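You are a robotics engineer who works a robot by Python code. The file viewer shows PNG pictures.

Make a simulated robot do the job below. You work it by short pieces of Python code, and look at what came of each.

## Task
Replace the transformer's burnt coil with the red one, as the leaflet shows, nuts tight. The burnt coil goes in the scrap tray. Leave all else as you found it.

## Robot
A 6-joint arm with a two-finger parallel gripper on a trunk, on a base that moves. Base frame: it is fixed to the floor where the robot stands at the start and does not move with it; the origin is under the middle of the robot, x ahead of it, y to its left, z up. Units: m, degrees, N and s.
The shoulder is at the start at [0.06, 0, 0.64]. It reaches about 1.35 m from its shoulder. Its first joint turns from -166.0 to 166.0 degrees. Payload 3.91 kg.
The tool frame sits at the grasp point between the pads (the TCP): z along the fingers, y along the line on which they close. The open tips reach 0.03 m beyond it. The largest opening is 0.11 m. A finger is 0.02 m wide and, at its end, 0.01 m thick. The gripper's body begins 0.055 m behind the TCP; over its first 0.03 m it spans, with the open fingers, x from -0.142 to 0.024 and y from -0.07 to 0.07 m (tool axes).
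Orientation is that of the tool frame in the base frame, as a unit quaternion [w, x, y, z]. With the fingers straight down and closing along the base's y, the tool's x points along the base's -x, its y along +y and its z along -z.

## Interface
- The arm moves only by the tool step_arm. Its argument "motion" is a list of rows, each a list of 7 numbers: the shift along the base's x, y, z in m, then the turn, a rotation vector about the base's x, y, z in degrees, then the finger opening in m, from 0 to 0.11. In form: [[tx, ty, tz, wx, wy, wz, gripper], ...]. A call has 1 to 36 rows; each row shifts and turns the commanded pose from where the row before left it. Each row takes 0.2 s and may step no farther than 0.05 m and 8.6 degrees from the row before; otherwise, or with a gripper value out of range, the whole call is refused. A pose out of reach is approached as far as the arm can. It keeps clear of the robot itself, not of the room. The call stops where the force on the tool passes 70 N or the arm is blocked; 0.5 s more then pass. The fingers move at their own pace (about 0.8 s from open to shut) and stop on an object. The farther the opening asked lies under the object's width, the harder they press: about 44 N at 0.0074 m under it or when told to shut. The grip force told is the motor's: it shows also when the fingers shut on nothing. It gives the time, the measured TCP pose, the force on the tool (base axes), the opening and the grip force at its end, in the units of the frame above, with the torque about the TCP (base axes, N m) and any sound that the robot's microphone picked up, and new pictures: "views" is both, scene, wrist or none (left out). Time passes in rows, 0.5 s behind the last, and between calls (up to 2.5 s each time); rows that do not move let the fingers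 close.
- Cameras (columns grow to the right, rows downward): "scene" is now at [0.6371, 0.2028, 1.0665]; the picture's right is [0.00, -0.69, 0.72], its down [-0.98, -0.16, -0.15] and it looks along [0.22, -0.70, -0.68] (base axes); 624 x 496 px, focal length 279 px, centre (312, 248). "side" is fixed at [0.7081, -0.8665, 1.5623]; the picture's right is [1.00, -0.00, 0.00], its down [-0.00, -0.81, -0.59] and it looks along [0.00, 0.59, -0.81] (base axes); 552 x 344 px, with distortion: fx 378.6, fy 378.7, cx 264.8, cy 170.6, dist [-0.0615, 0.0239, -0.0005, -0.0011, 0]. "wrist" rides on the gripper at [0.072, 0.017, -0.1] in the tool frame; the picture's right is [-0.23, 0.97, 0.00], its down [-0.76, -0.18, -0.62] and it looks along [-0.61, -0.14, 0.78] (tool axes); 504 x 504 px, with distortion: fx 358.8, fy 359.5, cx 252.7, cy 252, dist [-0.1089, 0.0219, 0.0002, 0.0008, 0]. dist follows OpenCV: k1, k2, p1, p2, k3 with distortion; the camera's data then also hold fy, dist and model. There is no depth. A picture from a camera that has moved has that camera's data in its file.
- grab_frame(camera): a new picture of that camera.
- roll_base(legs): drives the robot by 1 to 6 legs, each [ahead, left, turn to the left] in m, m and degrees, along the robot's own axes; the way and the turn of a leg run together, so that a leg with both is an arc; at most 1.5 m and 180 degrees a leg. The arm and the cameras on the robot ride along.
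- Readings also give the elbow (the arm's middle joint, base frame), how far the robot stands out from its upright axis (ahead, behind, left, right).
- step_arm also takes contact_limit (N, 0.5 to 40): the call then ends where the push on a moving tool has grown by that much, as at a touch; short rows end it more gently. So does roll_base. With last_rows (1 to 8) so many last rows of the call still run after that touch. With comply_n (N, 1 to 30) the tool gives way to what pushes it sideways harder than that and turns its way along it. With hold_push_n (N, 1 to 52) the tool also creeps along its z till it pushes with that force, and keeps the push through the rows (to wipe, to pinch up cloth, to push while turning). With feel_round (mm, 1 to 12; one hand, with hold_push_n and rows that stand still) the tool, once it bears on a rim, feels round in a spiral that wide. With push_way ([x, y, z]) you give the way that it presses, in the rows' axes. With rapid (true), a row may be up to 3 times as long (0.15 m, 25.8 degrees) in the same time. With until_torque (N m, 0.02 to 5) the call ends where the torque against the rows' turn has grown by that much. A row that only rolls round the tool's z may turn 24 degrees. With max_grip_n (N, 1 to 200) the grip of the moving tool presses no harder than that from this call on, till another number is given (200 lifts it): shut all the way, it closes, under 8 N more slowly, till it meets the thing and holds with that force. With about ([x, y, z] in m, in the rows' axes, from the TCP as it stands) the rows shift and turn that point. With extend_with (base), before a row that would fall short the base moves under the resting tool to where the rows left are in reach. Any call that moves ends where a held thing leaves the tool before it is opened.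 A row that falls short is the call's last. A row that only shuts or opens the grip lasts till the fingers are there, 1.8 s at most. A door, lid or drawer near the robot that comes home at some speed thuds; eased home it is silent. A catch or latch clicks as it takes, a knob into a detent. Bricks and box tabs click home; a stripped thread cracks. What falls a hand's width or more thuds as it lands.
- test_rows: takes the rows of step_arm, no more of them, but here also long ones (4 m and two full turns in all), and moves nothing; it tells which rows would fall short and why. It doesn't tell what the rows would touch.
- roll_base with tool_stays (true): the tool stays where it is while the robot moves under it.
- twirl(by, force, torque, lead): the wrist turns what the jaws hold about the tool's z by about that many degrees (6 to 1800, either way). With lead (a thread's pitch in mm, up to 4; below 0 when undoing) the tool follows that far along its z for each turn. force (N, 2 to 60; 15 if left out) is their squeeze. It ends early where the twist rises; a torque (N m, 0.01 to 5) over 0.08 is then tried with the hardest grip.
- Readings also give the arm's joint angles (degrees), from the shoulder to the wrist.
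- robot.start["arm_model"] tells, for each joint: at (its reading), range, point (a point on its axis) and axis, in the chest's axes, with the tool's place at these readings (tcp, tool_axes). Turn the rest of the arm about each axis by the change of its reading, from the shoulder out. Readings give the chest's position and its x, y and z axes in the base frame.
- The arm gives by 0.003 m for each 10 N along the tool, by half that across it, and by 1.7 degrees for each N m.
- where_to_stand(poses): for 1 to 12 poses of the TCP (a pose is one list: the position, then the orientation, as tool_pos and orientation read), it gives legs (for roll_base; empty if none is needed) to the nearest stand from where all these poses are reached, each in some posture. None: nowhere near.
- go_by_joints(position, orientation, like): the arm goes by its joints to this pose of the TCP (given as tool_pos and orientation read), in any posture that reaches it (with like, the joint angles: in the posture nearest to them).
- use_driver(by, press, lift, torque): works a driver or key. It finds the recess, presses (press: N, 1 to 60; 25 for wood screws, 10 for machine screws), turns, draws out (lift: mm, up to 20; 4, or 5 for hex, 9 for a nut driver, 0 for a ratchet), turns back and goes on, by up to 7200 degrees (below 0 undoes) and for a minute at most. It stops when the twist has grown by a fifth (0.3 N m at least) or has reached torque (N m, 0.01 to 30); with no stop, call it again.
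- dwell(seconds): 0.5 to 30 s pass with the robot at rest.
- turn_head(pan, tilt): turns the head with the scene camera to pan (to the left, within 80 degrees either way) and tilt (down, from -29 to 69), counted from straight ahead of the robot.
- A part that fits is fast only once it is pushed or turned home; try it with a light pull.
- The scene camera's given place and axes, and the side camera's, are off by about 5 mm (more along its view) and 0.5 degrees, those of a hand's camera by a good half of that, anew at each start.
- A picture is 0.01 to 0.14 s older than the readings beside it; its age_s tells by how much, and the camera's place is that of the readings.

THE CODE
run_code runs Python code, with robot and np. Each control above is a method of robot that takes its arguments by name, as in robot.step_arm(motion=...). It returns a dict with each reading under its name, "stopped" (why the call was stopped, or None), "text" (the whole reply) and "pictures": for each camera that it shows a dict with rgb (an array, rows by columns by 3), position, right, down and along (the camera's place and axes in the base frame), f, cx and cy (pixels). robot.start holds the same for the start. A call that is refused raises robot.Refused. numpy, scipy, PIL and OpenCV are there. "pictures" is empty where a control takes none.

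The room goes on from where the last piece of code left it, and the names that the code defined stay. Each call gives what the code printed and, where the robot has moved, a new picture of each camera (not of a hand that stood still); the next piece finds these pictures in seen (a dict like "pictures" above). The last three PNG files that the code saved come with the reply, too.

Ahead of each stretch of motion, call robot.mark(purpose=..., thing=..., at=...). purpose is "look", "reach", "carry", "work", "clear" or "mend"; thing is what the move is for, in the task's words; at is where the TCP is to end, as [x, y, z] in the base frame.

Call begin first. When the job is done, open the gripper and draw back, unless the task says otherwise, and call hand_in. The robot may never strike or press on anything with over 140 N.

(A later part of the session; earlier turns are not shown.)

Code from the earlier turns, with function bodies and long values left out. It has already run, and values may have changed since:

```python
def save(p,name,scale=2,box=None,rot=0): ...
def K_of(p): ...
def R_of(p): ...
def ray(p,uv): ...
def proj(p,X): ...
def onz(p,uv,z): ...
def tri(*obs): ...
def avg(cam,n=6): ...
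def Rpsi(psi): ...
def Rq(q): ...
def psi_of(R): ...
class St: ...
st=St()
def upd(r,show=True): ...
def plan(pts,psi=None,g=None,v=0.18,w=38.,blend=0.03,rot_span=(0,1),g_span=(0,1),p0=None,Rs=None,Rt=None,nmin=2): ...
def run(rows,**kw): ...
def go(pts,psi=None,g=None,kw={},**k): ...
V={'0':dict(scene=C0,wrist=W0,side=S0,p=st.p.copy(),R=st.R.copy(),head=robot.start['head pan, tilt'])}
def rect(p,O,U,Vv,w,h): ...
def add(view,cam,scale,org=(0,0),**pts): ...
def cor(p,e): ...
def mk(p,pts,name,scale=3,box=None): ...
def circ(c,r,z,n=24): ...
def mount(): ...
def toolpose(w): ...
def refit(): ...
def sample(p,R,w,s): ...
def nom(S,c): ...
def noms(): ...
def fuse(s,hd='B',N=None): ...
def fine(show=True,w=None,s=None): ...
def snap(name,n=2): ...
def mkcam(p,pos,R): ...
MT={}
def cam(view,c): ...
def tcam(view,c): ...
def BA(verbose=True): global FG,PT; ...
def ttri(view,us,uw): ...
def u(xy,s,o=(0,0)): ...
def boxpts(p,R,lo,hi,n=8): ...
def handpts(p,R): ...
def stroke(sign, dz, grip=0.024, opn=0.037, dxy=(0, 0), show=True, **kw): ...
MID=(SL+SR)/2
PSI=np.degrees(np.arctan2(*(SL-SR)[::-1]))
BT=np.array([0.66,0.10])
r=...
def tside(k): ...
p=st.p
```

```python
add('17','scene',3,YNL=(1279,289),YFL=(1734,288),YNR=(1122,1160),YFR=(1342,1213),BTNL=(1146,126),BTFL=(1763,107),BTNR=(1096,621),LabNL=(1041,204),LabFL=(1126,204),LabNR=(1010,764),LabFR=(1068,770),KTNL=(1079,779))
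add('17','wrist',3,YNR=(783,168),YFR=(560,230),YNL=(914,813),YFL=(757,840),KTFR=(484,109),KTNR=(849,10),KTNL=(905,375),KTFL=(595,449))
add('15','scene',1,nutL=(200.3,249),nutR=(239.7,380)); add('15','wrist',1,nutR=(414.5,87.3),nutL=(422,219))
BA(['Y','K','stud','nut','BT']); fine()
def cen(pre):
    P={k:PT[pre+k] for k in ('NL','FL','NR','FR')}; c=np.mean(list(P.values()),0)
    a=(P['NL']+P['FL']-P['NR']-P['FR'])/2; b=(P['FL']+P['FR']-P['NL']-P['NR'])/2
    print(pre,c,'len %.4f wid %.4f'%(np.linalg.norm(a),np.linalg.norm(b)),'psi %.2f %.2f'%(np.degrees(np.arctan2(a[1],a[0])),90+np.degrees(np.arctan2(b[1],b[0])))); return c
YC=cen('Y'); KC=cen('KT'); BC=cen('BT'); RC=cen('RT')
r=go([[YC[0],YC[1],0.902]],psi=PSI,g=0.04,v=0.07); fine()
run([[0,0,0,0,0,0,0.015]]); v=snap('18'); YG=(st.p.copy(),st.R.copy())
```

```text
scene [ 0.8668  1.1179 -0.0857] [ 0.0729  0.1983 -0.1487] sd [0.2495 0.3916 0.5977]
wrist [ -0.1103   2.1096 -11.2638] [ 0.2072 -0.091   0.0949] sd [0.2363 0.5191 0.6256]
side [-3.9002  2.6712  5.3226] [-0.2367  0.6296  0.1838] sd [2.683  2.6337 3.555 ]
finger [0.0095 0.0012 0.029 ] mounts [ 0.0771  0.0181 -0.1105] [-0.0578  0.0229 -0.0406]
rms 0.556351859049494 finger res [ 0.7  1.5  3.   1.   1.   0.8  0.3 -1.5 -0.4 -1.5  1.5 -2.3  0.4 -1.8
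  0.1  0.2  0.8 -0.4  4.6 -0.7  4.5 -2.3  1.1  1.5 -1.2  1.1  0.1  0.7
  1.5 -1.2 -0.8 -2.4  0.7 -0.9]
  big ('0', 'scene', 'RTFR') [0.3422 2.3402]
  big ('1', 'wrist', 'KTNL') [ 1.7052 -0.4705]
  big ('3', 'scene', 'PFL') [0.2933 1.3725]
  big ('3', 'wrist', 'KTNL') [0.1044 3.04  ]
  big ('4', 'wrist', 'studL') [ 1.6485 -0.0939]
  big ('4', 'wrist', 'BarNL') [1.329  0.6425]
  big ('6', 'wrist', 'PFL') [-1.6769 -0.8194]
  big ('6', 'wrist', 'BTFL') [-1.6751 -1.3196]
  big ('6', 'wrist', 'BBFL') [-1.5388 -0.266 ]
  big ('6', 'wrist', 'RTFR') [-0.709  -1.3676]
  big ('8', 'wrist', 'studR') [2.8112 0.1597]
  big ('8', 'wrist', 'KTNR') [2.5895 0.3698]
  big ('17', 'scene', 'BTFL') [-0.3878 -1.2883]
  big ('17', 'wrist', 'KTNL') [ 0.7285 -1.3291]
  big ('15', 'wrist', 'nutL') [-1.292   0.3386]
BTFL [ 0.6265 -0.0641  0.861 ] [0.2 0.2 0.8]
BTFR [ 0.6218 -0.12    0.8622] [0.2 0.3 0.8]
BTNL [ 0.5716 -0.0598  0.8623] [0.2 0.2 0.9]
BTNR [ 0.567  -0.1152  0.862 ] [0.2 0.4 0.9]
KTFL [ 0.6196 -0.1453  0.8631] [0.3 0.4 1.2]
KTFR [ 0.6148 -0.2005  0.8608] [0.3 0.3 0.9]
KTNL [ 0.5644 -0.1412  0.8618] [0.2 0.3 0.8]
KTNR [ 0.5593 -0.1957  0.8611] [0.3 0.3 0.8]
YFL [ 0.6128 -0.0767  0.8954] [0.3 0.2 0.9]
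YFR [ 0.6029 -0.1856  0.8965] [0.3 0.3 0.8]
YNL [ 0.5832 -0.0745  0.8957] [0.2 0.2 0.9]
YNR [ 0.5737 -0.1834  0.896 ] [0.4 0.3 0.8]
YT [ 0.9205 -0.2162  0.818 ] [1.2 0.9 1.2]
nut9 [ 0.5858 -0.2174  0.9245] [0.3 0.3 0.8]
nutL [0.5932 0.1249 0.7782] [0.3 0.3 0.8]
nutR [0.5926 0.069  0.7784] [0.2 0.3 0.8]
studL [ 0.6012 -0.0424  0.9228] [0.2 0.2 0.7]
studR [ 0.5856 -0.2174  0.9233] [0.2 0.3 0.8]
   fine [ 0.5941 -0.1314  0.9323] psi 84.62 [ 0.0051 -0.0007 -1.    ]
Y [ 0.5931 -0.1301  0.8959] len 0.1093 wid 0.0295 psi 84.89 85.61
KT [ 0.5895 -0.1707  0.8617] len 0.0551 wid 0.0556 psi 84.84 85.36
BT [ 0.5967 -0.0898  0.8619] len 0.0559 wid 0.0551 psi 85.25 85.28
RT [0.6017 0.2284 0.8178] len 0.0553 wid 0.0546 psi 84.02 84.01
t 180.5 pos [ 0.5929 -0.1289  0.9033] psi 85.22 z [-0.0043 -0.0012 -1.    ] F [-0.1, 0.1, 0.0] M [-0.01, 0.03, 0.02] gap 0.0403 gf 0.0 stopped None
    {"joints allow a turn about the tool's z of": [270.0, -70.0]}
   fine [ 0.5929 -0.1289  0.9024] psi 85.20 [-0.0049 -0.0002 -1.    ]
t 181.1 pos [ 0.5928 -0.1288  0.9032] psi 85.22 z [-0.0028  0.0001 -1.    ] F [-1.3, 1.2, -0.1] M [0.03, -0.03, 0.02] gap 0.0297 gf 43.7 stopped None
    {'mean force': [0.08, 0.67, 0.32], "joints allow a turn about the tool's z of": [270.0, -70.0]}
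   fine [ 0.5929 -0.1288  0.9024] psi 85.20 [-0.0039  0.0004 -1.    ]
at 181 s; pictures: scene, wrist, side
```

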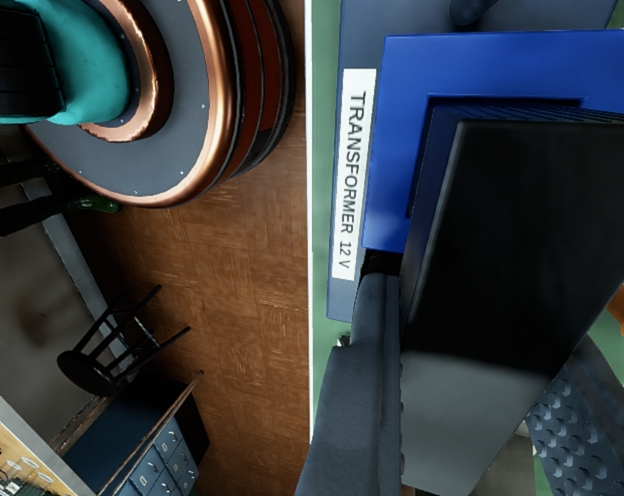

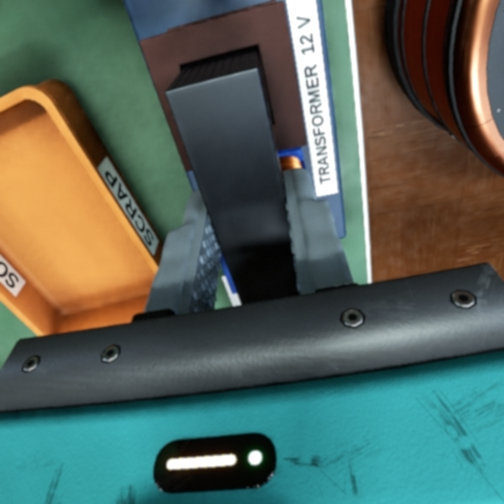

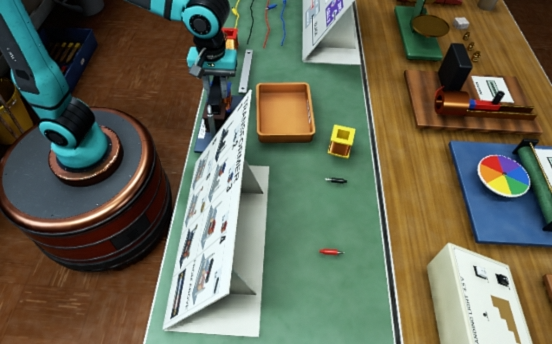

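```python
YT=np.array([0.735,0.10])
robot.mark(purpose='carry',thing='yoke',at=[*YT,0.7985])
p=st.p
r=go([[p[0],p[1],0.985],[YT[0],YT[1],0.93],[YT[0],YT[1],0.809]],blend=[0.035,0.07],v=0.14)
if not r['stopped']:
    r=run([[0,0,-0.002,0,0,0,st.g]]*8,contact_limit=7)
v=snap('19')
```

```text
t 185.5 pos [0.7341 0.0997 0.8089] psi 85.22 z [-0.0043 -0.0012 -1.    ] F [0.5, 0.2, -8.7] M [-0.01, -0.02, 0.02] gap 0.0297 gf 44.1 stopped None
    {"joints allow a turn about the tool's z of": [250.0, -90.0]}
t 188.0 pos [0.7357 0.1022 0.7963] psi 85.22 z [-0.0043 -0.0012 -1.    ] F [0.6, -0.9, -4.8] M [0.09, -0.02, -0.05] gap 0.0297 gf 44.2 stopped stopped in row 8: the force on the tool changed by as much as was asked; the commanded pose now lies on the row's line, as far along as the tool got
    {"joints allow a turn about the tool's z of": [240.0, -90.0], 'stopped in row 8': "the force on the tool changed by as much as was asked; the commanded pose now lies on the row's line, as far along as the tool got"}
   fine [0.7355 0.1015 0.7963] psi 85.14 [-0.0046 -0.0011 -1.    ]
at 188 s; pictures: scene, wrist, side
```

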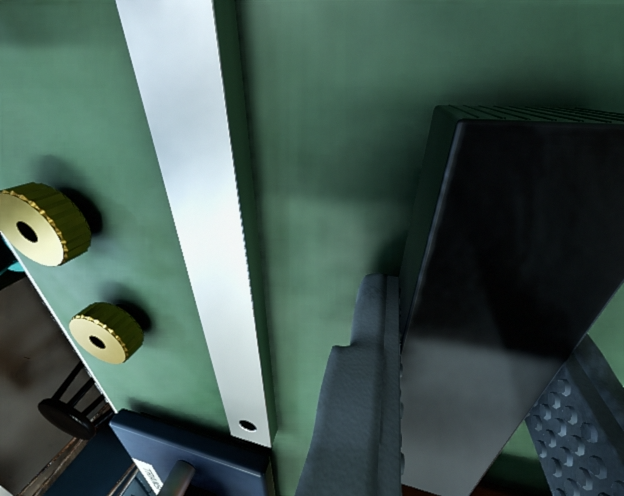

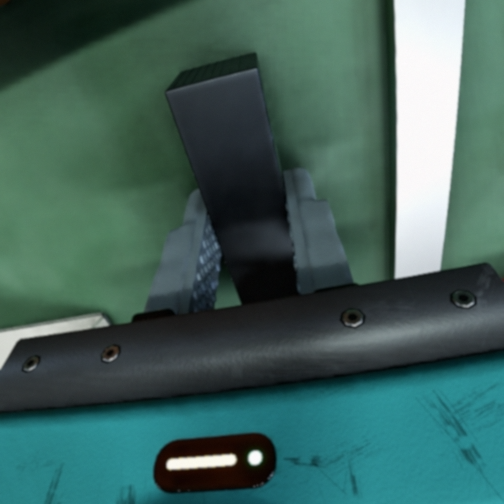

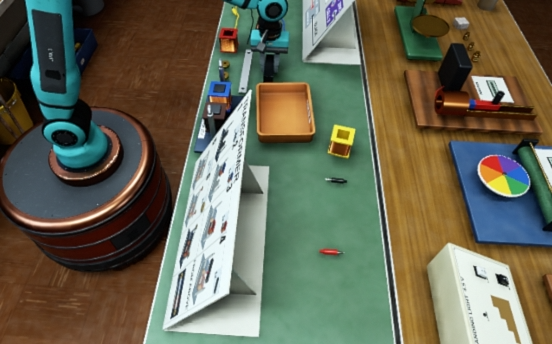

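```python
robot.mark(purpose='clear',thing='yoke',at=[*map(float,st.p[:2]),0.84])
YTAB=(st.p.copy(),st.R.copy())
run([[0,0,-0.001,0,0,0,st.g],[0,0,0,0,0,0,0.046]]); v=snap('20')
robot.mark(purpose='reach',thing='burnt coil',at=[*map(float,KC[:2]),0.868])
p=st.p
go([[p[0],p[1],0.965],[KC[0],KC[1],0.975],[KC[0],KC[1],0.905]],psi=85.0,g=0.074,blend=[0.11,0.04],g_span=(0.15,0.7))
v=snap('21')
mk(cam('21','scene'),[PT['studL'],PT['studR']],'a.png',3); mk(cam('21','wrist'),[PT['studL'],PT['studR']],'b.png',3)
```

```text
t 188.9 pos [0.7347 0.0998 0.795 ] psi 85.22 z [-0.0043 -0.0012 -1.    ] F [0.9, -1.1, 0.1] M [0.01, 0.01, 0.0] gap 0.0456 gf 0.0 stopped None
    {"joints allow a turn about the tool's z of": [250.0, -90.0]}
   fine [0.7348 0.1004 0.7951] psi 85.17 [-0.0045 -0.0011 -1.    ]
t 192.7 pos [ 0.5905 -0.1726  0.9053] psi 84.89 z [-0.0001 -0.0028 -1.    ] F [0.5, 0.6, -0.2] M [-0.01, -0.03, -0.01] gap 0.0722 gf 0.0 stopped None
    {"joints allow a turn about the tool's z of": [270.0, -70.0]}
   fine [ 0.5904 -0.1717  0.9047] psi 84.90 [ 0.0003 -0.0022 -1.    ]
at 193 s; pictures: scene, wrist, side, a.png, b.png
```

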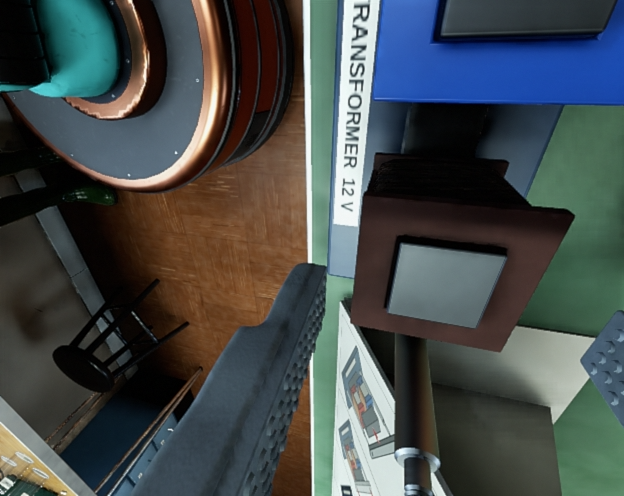

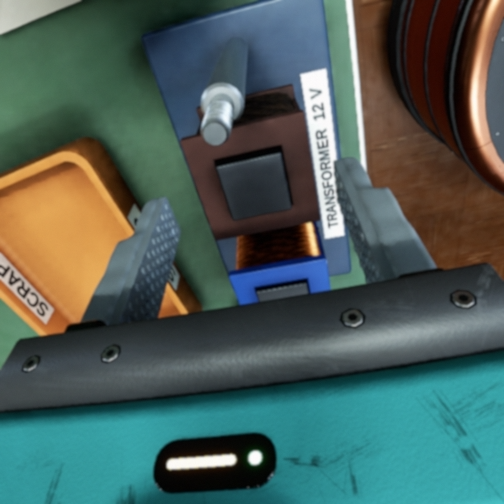

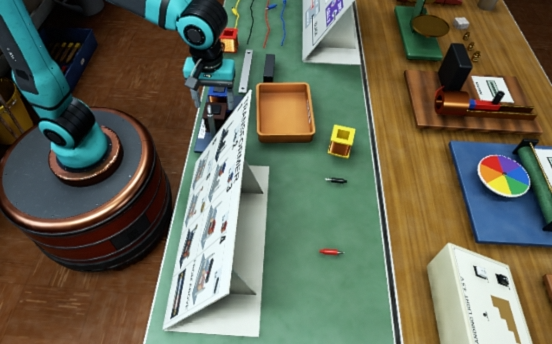

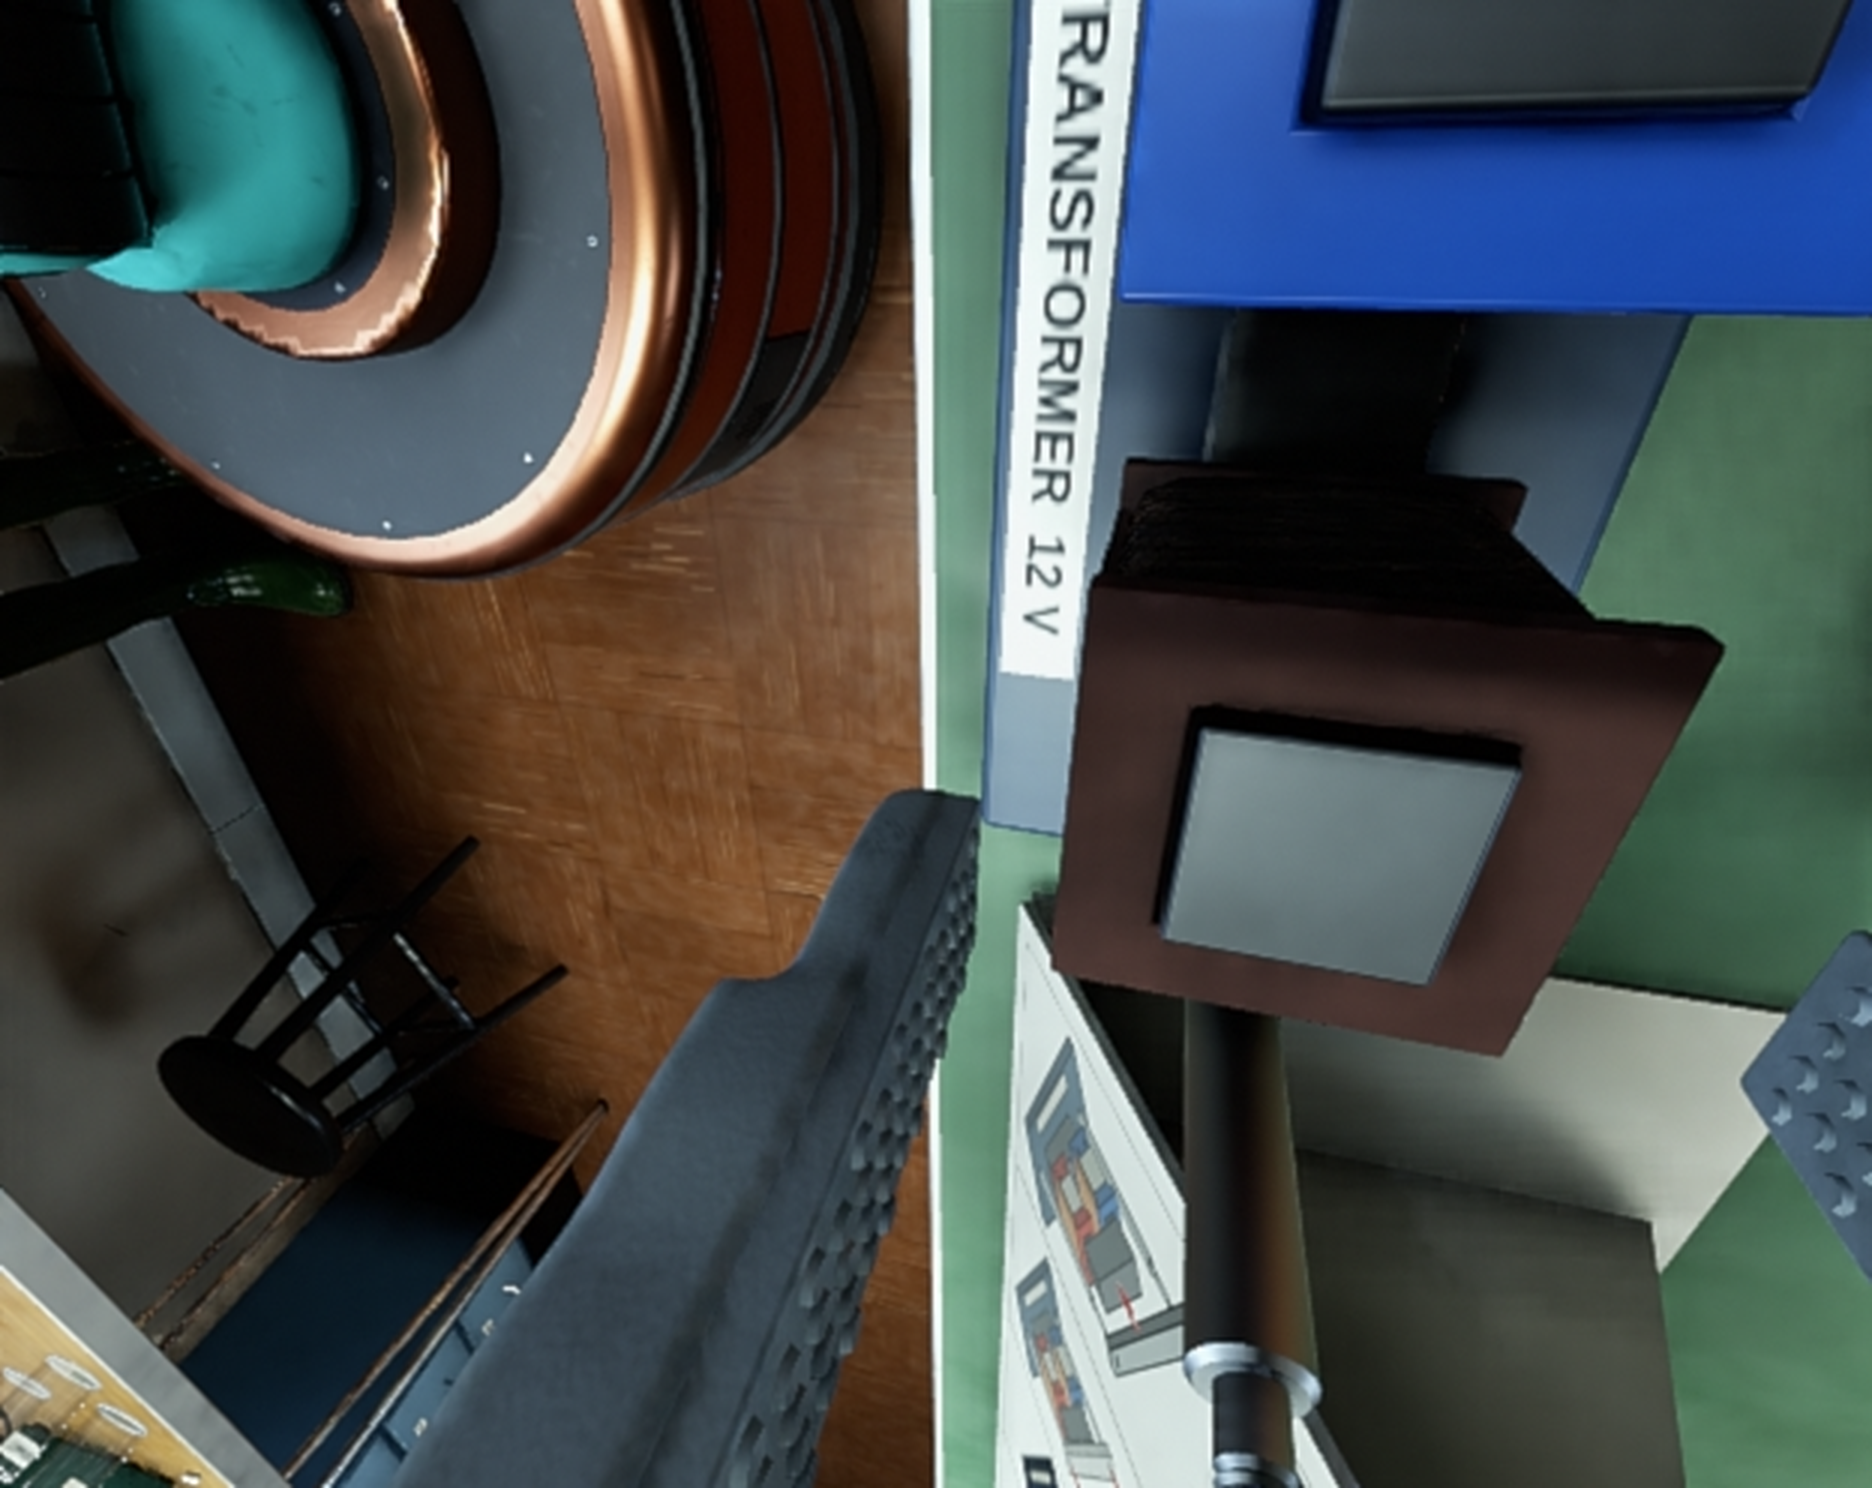

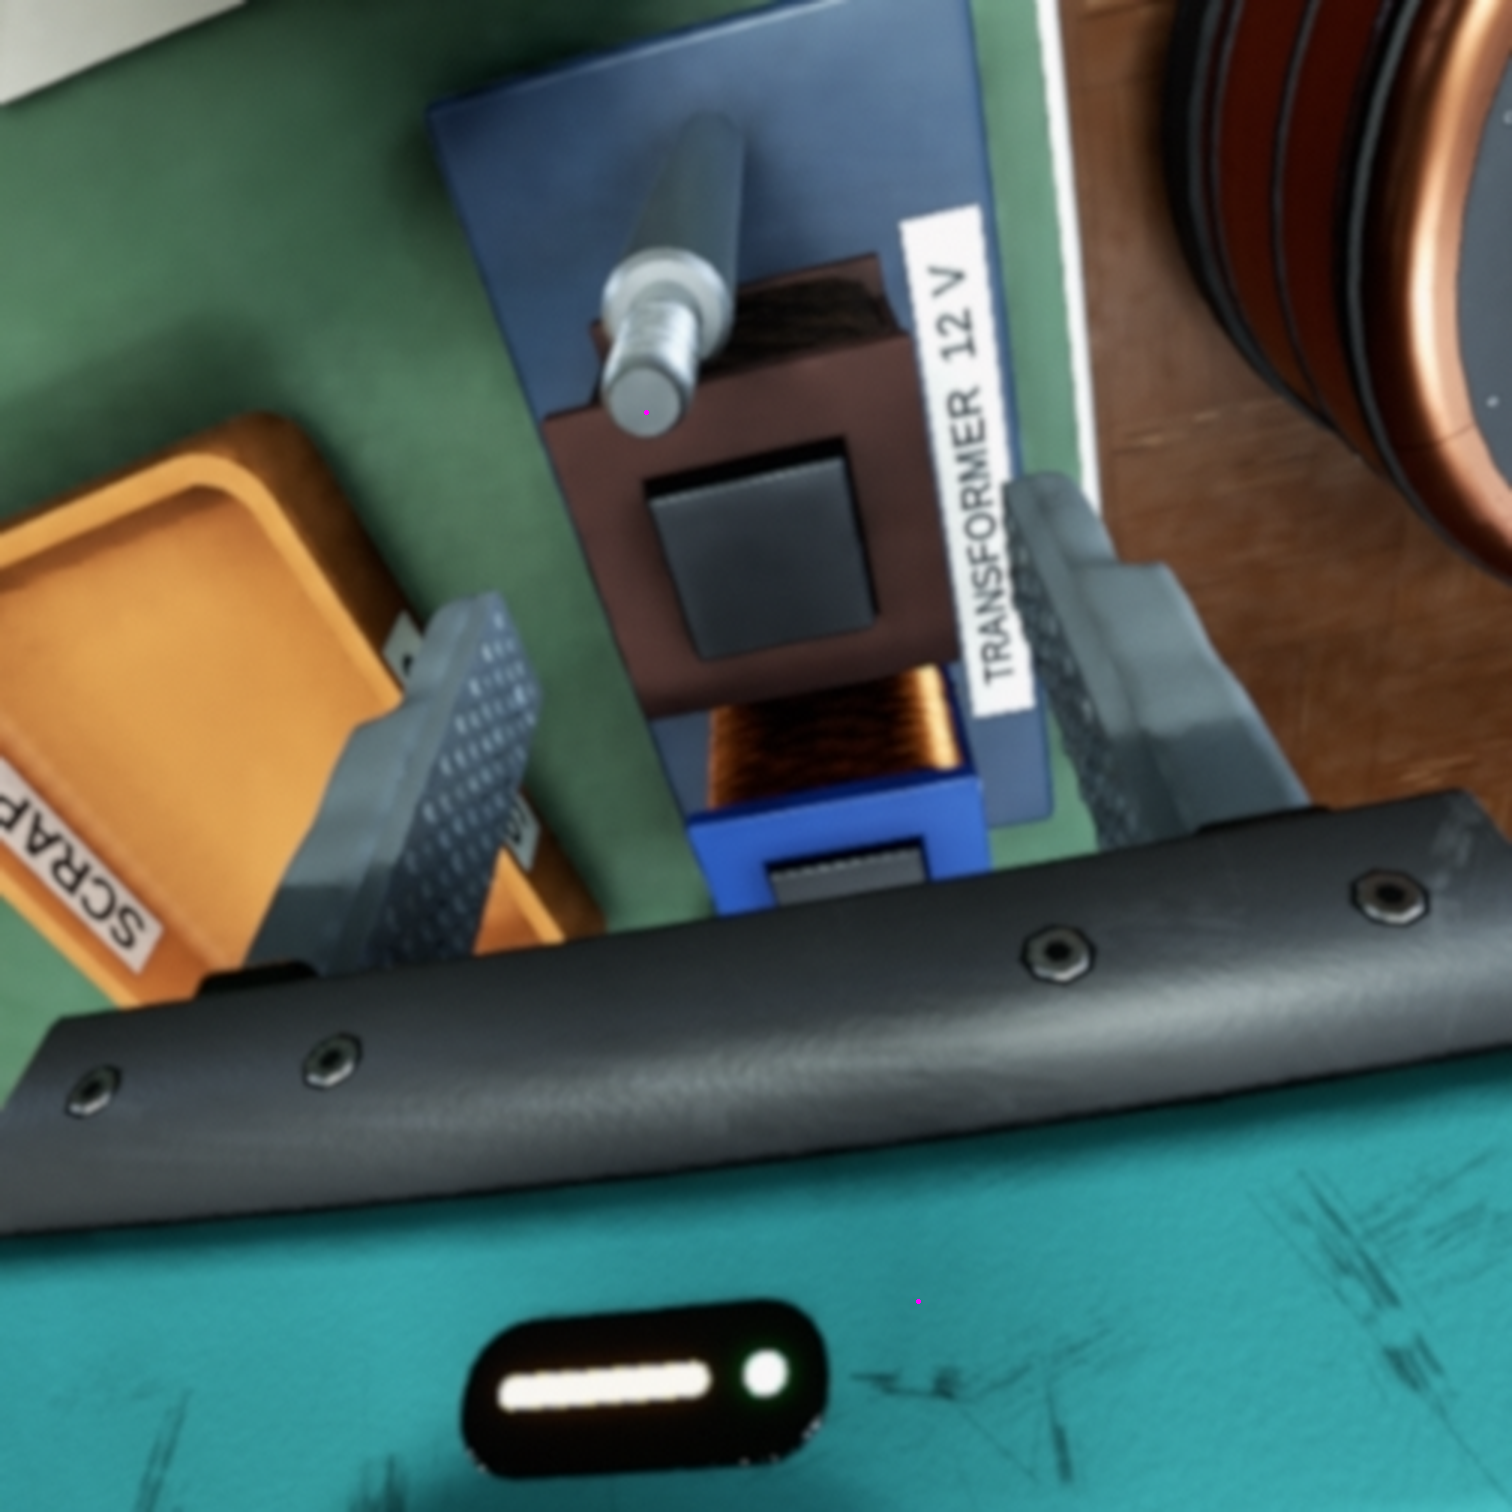

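```python
add('21','scene',3,LegNL=(1200,728),LegFL=(1522,768),LegNR=(1159,937),LegFR=(1431,987),KTNL=(1091,587),KTFL=(1724,647),KTNR=(1051,966),KTFR=(1503,1057),BTNR=(1119,301),LabNR=(1001,670),LabFR=(1072,681))
add('21','wrist',3,LegNR=(843,455),LegFR=(650,498),LegNL=(876,626),LegFL=(702,661),studR=(644,403),KTFR=(545,423),KTNR=(911,335),LabNR=(978,205),LabFR=(900,223),LabNL=(1035,707),LabFL=(976,718))
BA(['Leg','K','stud','RT']); LC=cen('Leg'); KC=cen('KT'); RC=cen('RT'); YC=cen('Y')
print('tray',[onz(cam('0','side'),uv,0.805) for uv in [(256,82.5),(309,82),(315.5,135),(256.5,135)]])
r=run([[0,0,-d,0,0,0,g] for d,g in ((0.008,0.074),(0.014,0.074),(0.009,0.07),(0.004,0.066))]); fine()
run([[0,0,0,0,0,0,0.045]]); v=snap('22'); KG=(st.p.copy(),st.R.copy())
TR=np.array([0.77,-0.10])
robot.mark(purpose='carry',thing='burnt coil',at=[*TR,0.83])
r=run([[0,0,0.005,0,0,0,st.g]]*4,contact_limit=12); v=snap('23')
```

```text
scene [ 0.7674  1.1469 -0.0979] [ 0.0818  0.2076 -0.1713] sd [0.2468 0.3912 0.6028]
wrist [ -0.1878   2.3161 -11.2246] [ 0.2598 -0.101   0.0778] sd [0.2131 0.5144 0.6172]
side [-3.5529  2.8055  5.4599] [-0.2284  0.6096  0.1524] sd [2.6482 2.629  3.5711]
finger [0.0095 0.0012 0.0292] mounts [ 0.0769  0.018  -0.1104] [-0.0578  0.023  -0.0405]
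rms 0.5570368298641969 finger res [ 1.   1.6  3.2  1.1  1.2  0.8  0.4 -1.7 -0.2 -1.7  1.7 -2.6  0.5 -2.
  0.2 -0.1  1.  -0.6  4.9 -0.6  4.7 -2.3  1.3  1.6 -1.   1.2  0.3  0.8
  1.7 -1.4 -0.6 -2.6  0.9 -1.2]
  big ('0', 'scene', 'RTFR') [0.3351 2.2622]
  big ('1', 'wrist', 'KTNL') [ 1.7115 -0.5072]
  big ('3', 'scene', 'PFL') [0.3487 1.5278]
  big ('3', 'wrist', 'studL') [ 1.2828 -0.3471]
  big ('3', 'wrist', 'KTNL') [0.2878 3.2626]
  big ('4', 'wrist', 'studL') [ 2.0063 -0.1276]
  big ('4', 'wrist', 'BarNL') [1.6366 0.6037]
  big ('6', 'wrist', 'PFL') [-1.3514 -0.7122]
  big ('6', 'wrist', 'BTFL') [-1.2016 -1.4423]
  big ('6', 'wrist', 'RTFR') [-0.6364 -1.3582]
  big ('8', 'wrist', 'studR') [3.1231 0.0003]
  big ('8', 'wrist', 'KTNR') [2.825  0.6918]
  big ('17', 'scene', 'BTFL') [-0.3983 -1.5309]
  big ('17', 'wrist', 'KTNL') [ 0.6553 -1.5854]
  big ('21', 'wrist', 'LegFR') [-1.4277  0.4159]
  big ('21', 'wrist', 'KTFR') [-1.4142  0.4885]
KTFL [ 0.6195 -0.1456  0.8631] [0.2 0.2 0.8]
KTFR [ 0.6149 -0.2007  0.8614] [0.2 0.2 0.8]
KTNL [ 0.5646 -0.1413  0.8613] [0.2 0.3 0.8]
KTNR [ 0.5596 -0.1959  0.8607] [0.2 0.3 0.8]
LegFL [ 0.6056 -0.1568  0.8666] [0.3 0.3 0.8]
LegFR [ 0.6034 -0.1863  0.8661] [0.3 0.3 0.8]
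LegNL [ 0.5763 -0.1543  0.8665] [0.2 0.3 0.8]
LegNR [ 0.5736 -0.1837  0.8659] [0.2 0.3 0.8]
RTFL [0.6315 0.2531 0.8172] [0.5 0.6 1. ]
RTFR [0.6262 0.1979 0.8177] [0.5 0.5 1.1]
RTNL [0.5776 0.2586 0.8183] [0.6 0.5 1.1]
RTNR [0.5714 0.2038 0.8177] [0.6 0.6 1.3]
studL [ 0.6012 -0.0424  0.9228] [0.2 0.2 0.7]
studR [ 0.5857 -0.2176  0.9232] [0.2 0.2 0.8]
Leg [ 0.5897 -0.1703  0.8663] len 0.0295 wid 0.0296 psi 85.21 84.96
KT [ 0.5896 -0.1709  0.8616] len 0.0551 wid 0.0553 psi 84.98 85.27
RT [0.6017 0.2284 0.8177] len 0.0553 wid 0.0546 psi 84.02 84.03
Y [ 0.5933 -0.1301  0.8956] len 0.1092 wid 0.0295 psi 84.95 85.63
tray [array([0.6936, 0.0003, 0.805 ]), array([0.8509, 0.0025, 0.805 ]), array([ 0.851 , -0.2063,  0.805 ]), array([ 0.6954, -0.2057,  0.805 ])]
t 194.0 pos [ 0.5895 -0.1709  0.8702] psi 84.89 z [ 0.0013 -0.0015 -1.    ] F [0.3, 0.1, -0.4] M [-0.03, -0.02, -0.03] gap 0.0665 gf 0.1 stopped None
    {"joints allow a turn about the tool's z of": [270.0, -70.0]}
   fine [ 0.5894 -0.171   0.8703] psi 84.88 [ 0.0013 -0.001  -1.    ]
t 194.6 pos [ 0.5893 -0.1707  0.8704] psi 84.89 z [ 0.0013 -0.0015 -1.    ] F [-0.9, -2.0, 1.3] M [0.0, -0.05, 0.03] gap 0.0556 gf 43.6 stopped None
    {'mean force': [-0.06, -0.6, 0.0], "joints allow a turn about the tool's z of": [270.0, -70.0]}
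   fine [ 0.5892 -0.1708  0.8705] psi 84.87 [ 0.0013 -0.0012 -1.    ]
t 195.9 pos [ 0.5896 -0.1709  0.8897] psi 84.89 z [ 0.0013 -0.0015 -1.    ] F [-0.6, 0.2, -2.5] M [-0.03, -0.02, 0.01] gap 0.0556 gf 44.0 stopped None
    {"joints allow a turn about the tool's z of": [270.0, -70.0]}
   fine [ 0.5897 -0.171   0.8892] psi 84.91 [ 0.0014 -0.0009 -1.    ]
at 196 s; pictures: scene, wrist, side
```

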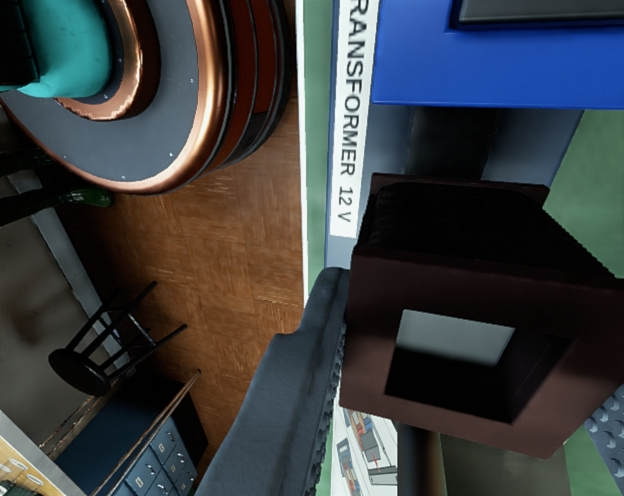

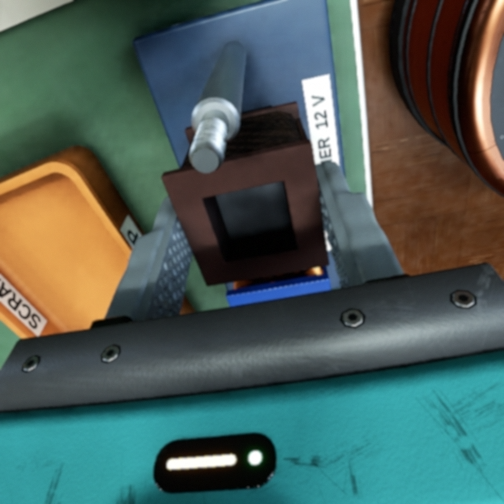

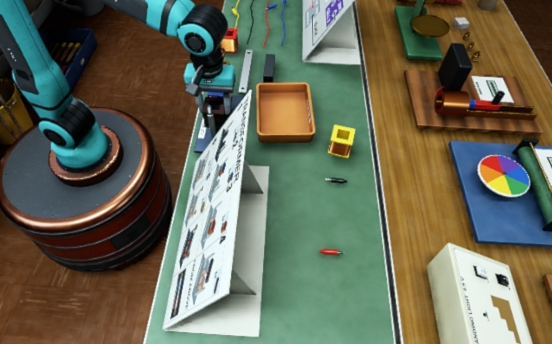

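```python
TR=np.array([0.772,-0.10])
p=st.p+np.array([0,0,0.05])
rows=[[0,0,d,0,0,0,st.g] for d in (0.008,0.014,0.014,0.014)]+plan([[p[0],p[1],0.965],[TR[0],TR[1],0.94],[TR[0],TR[1],0.842]],p0=p,blend=[0.024,0.06],v=0.16)
r=run(rows)
if not r['stopped']:
    r=run([[0,0,-0.003,0,0,0,st.g]]*7,contact_limit=4)
v=snap('24')
```

```text
t 199.5 pos [ 0.7731 -0.1     0.8431] psi 84.89 z [ 0.  0. -1.] F [-0.2, 0.7, -1.8] M [0.05, 0.01, -0.02] gap 0.0556 gf 43.9 stopped None
    {"joints allow a turn about the tool's z of": [260.0, -80.0]}
t 201.2 pos [ 0.7716 -0.1     0.8303] psi 84.89 z [ 0.0013 -0.0015 -1.    ] F [0.2, -0.5, -0.9] M [-0.06, -0.05, 0.0] gap 0.0556 gf 43.9 stopped stopped in row 6: the force on the tool changed by as much as was asked; the commanded pose now lies on the row's line, as far along as the tool got
    {"joints allow a turn about the tool's z of": [260.0, -80.0], 'stopped in row 6': "the force on the tool changed by as much as was asked; the commanded pose now lies on the row's line, as far along as the tool got"}
   fine [ 0.7718 -0.1002  0.8309] psi 84.89 [ 0.002 -0.002 -1.   ]
at 201 s; pictures: scene, wrist, side
```

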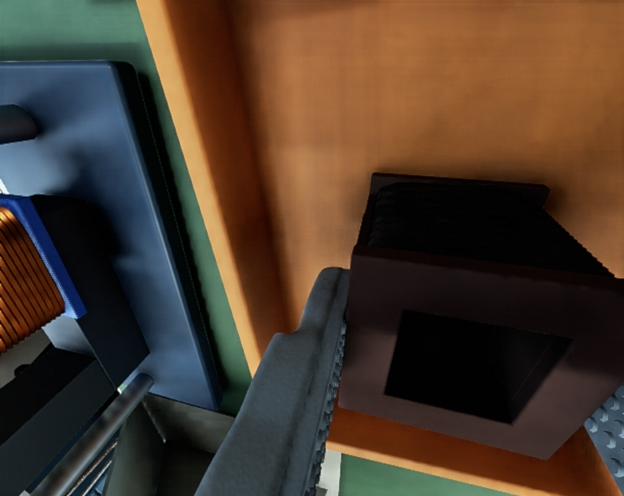

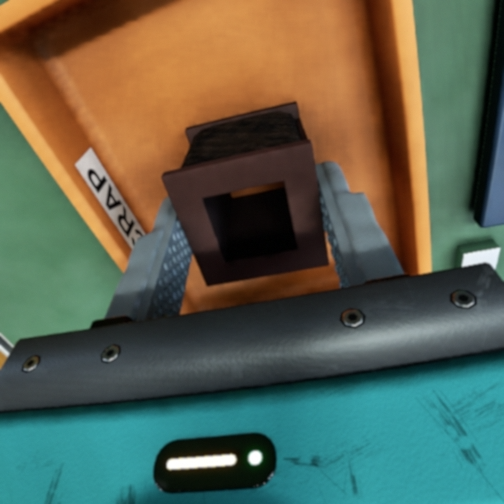

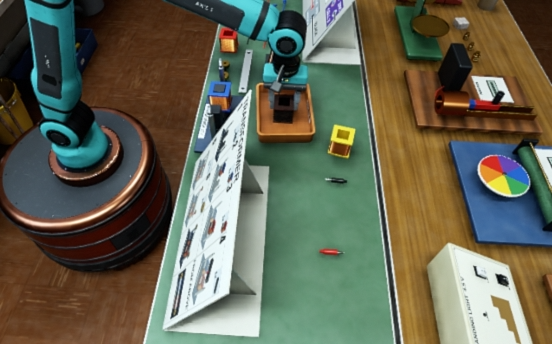

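```python
robot.mark(purpose='clear',thing='burnt coil',at=[*map(float,st.p[:2]),0.88])
p=st.p.copy(); R=st.R.copy()
run([[0,0,0,0,0,0,0.075]]); st.p,st.R=p,R
robot.mark(purpose='reach',thing='red coil',at=[*map(float,RC[:2]),0.827])
go([[p[0],p[1],0.905],[RC[0],RC[1],0.905],[RC[0],RC[1],0.861]],psi=84.0,blend=[0.04,0.04],v=0.2)
v=snap('25')
mk(cam('25','scene'),[PT['RT'+k] for k in ('NL','NR','FL','FR')],'a.png',3); mk(cam('25','wrist'),[PT['RT'+k] for k in ('NL','NR','FL','FR')],'b.png',3)
```

```text
t 201.7 pos [ 0.7709 -0.0994  0.8301] psi 84.89 z [ 0.0013 -0.0015 -1.    ] F [0.9, -0.2, -0.9] M [0.01, 0.0, -0.01] gap 0.0755 gf 0.1 stopped None
    {'mean force': [-0.15, -0.3, -0.77], "joints allow a turn about the tool's z of": [260.0, -80.0]}
t 205.7 pos [0.6015 0.2283 0.8615] psi 83.84 z [-0.0002 -0.0028 -1.    ] F [0.3, 0.2, 0.1] M [-0.01, 0.02, -0.02] gap 0.0755 gf 0.0 stopped None
    {"joints allow a turn about the tool's z of": [230.0, -110.0]}
   fine [0.6018 0.2278 0.8613] psi 83.88 [ 0.0013 -0.0029 -1.    ]
at 206 s; pictures: scene, wrist, side, a.png, b.png
```

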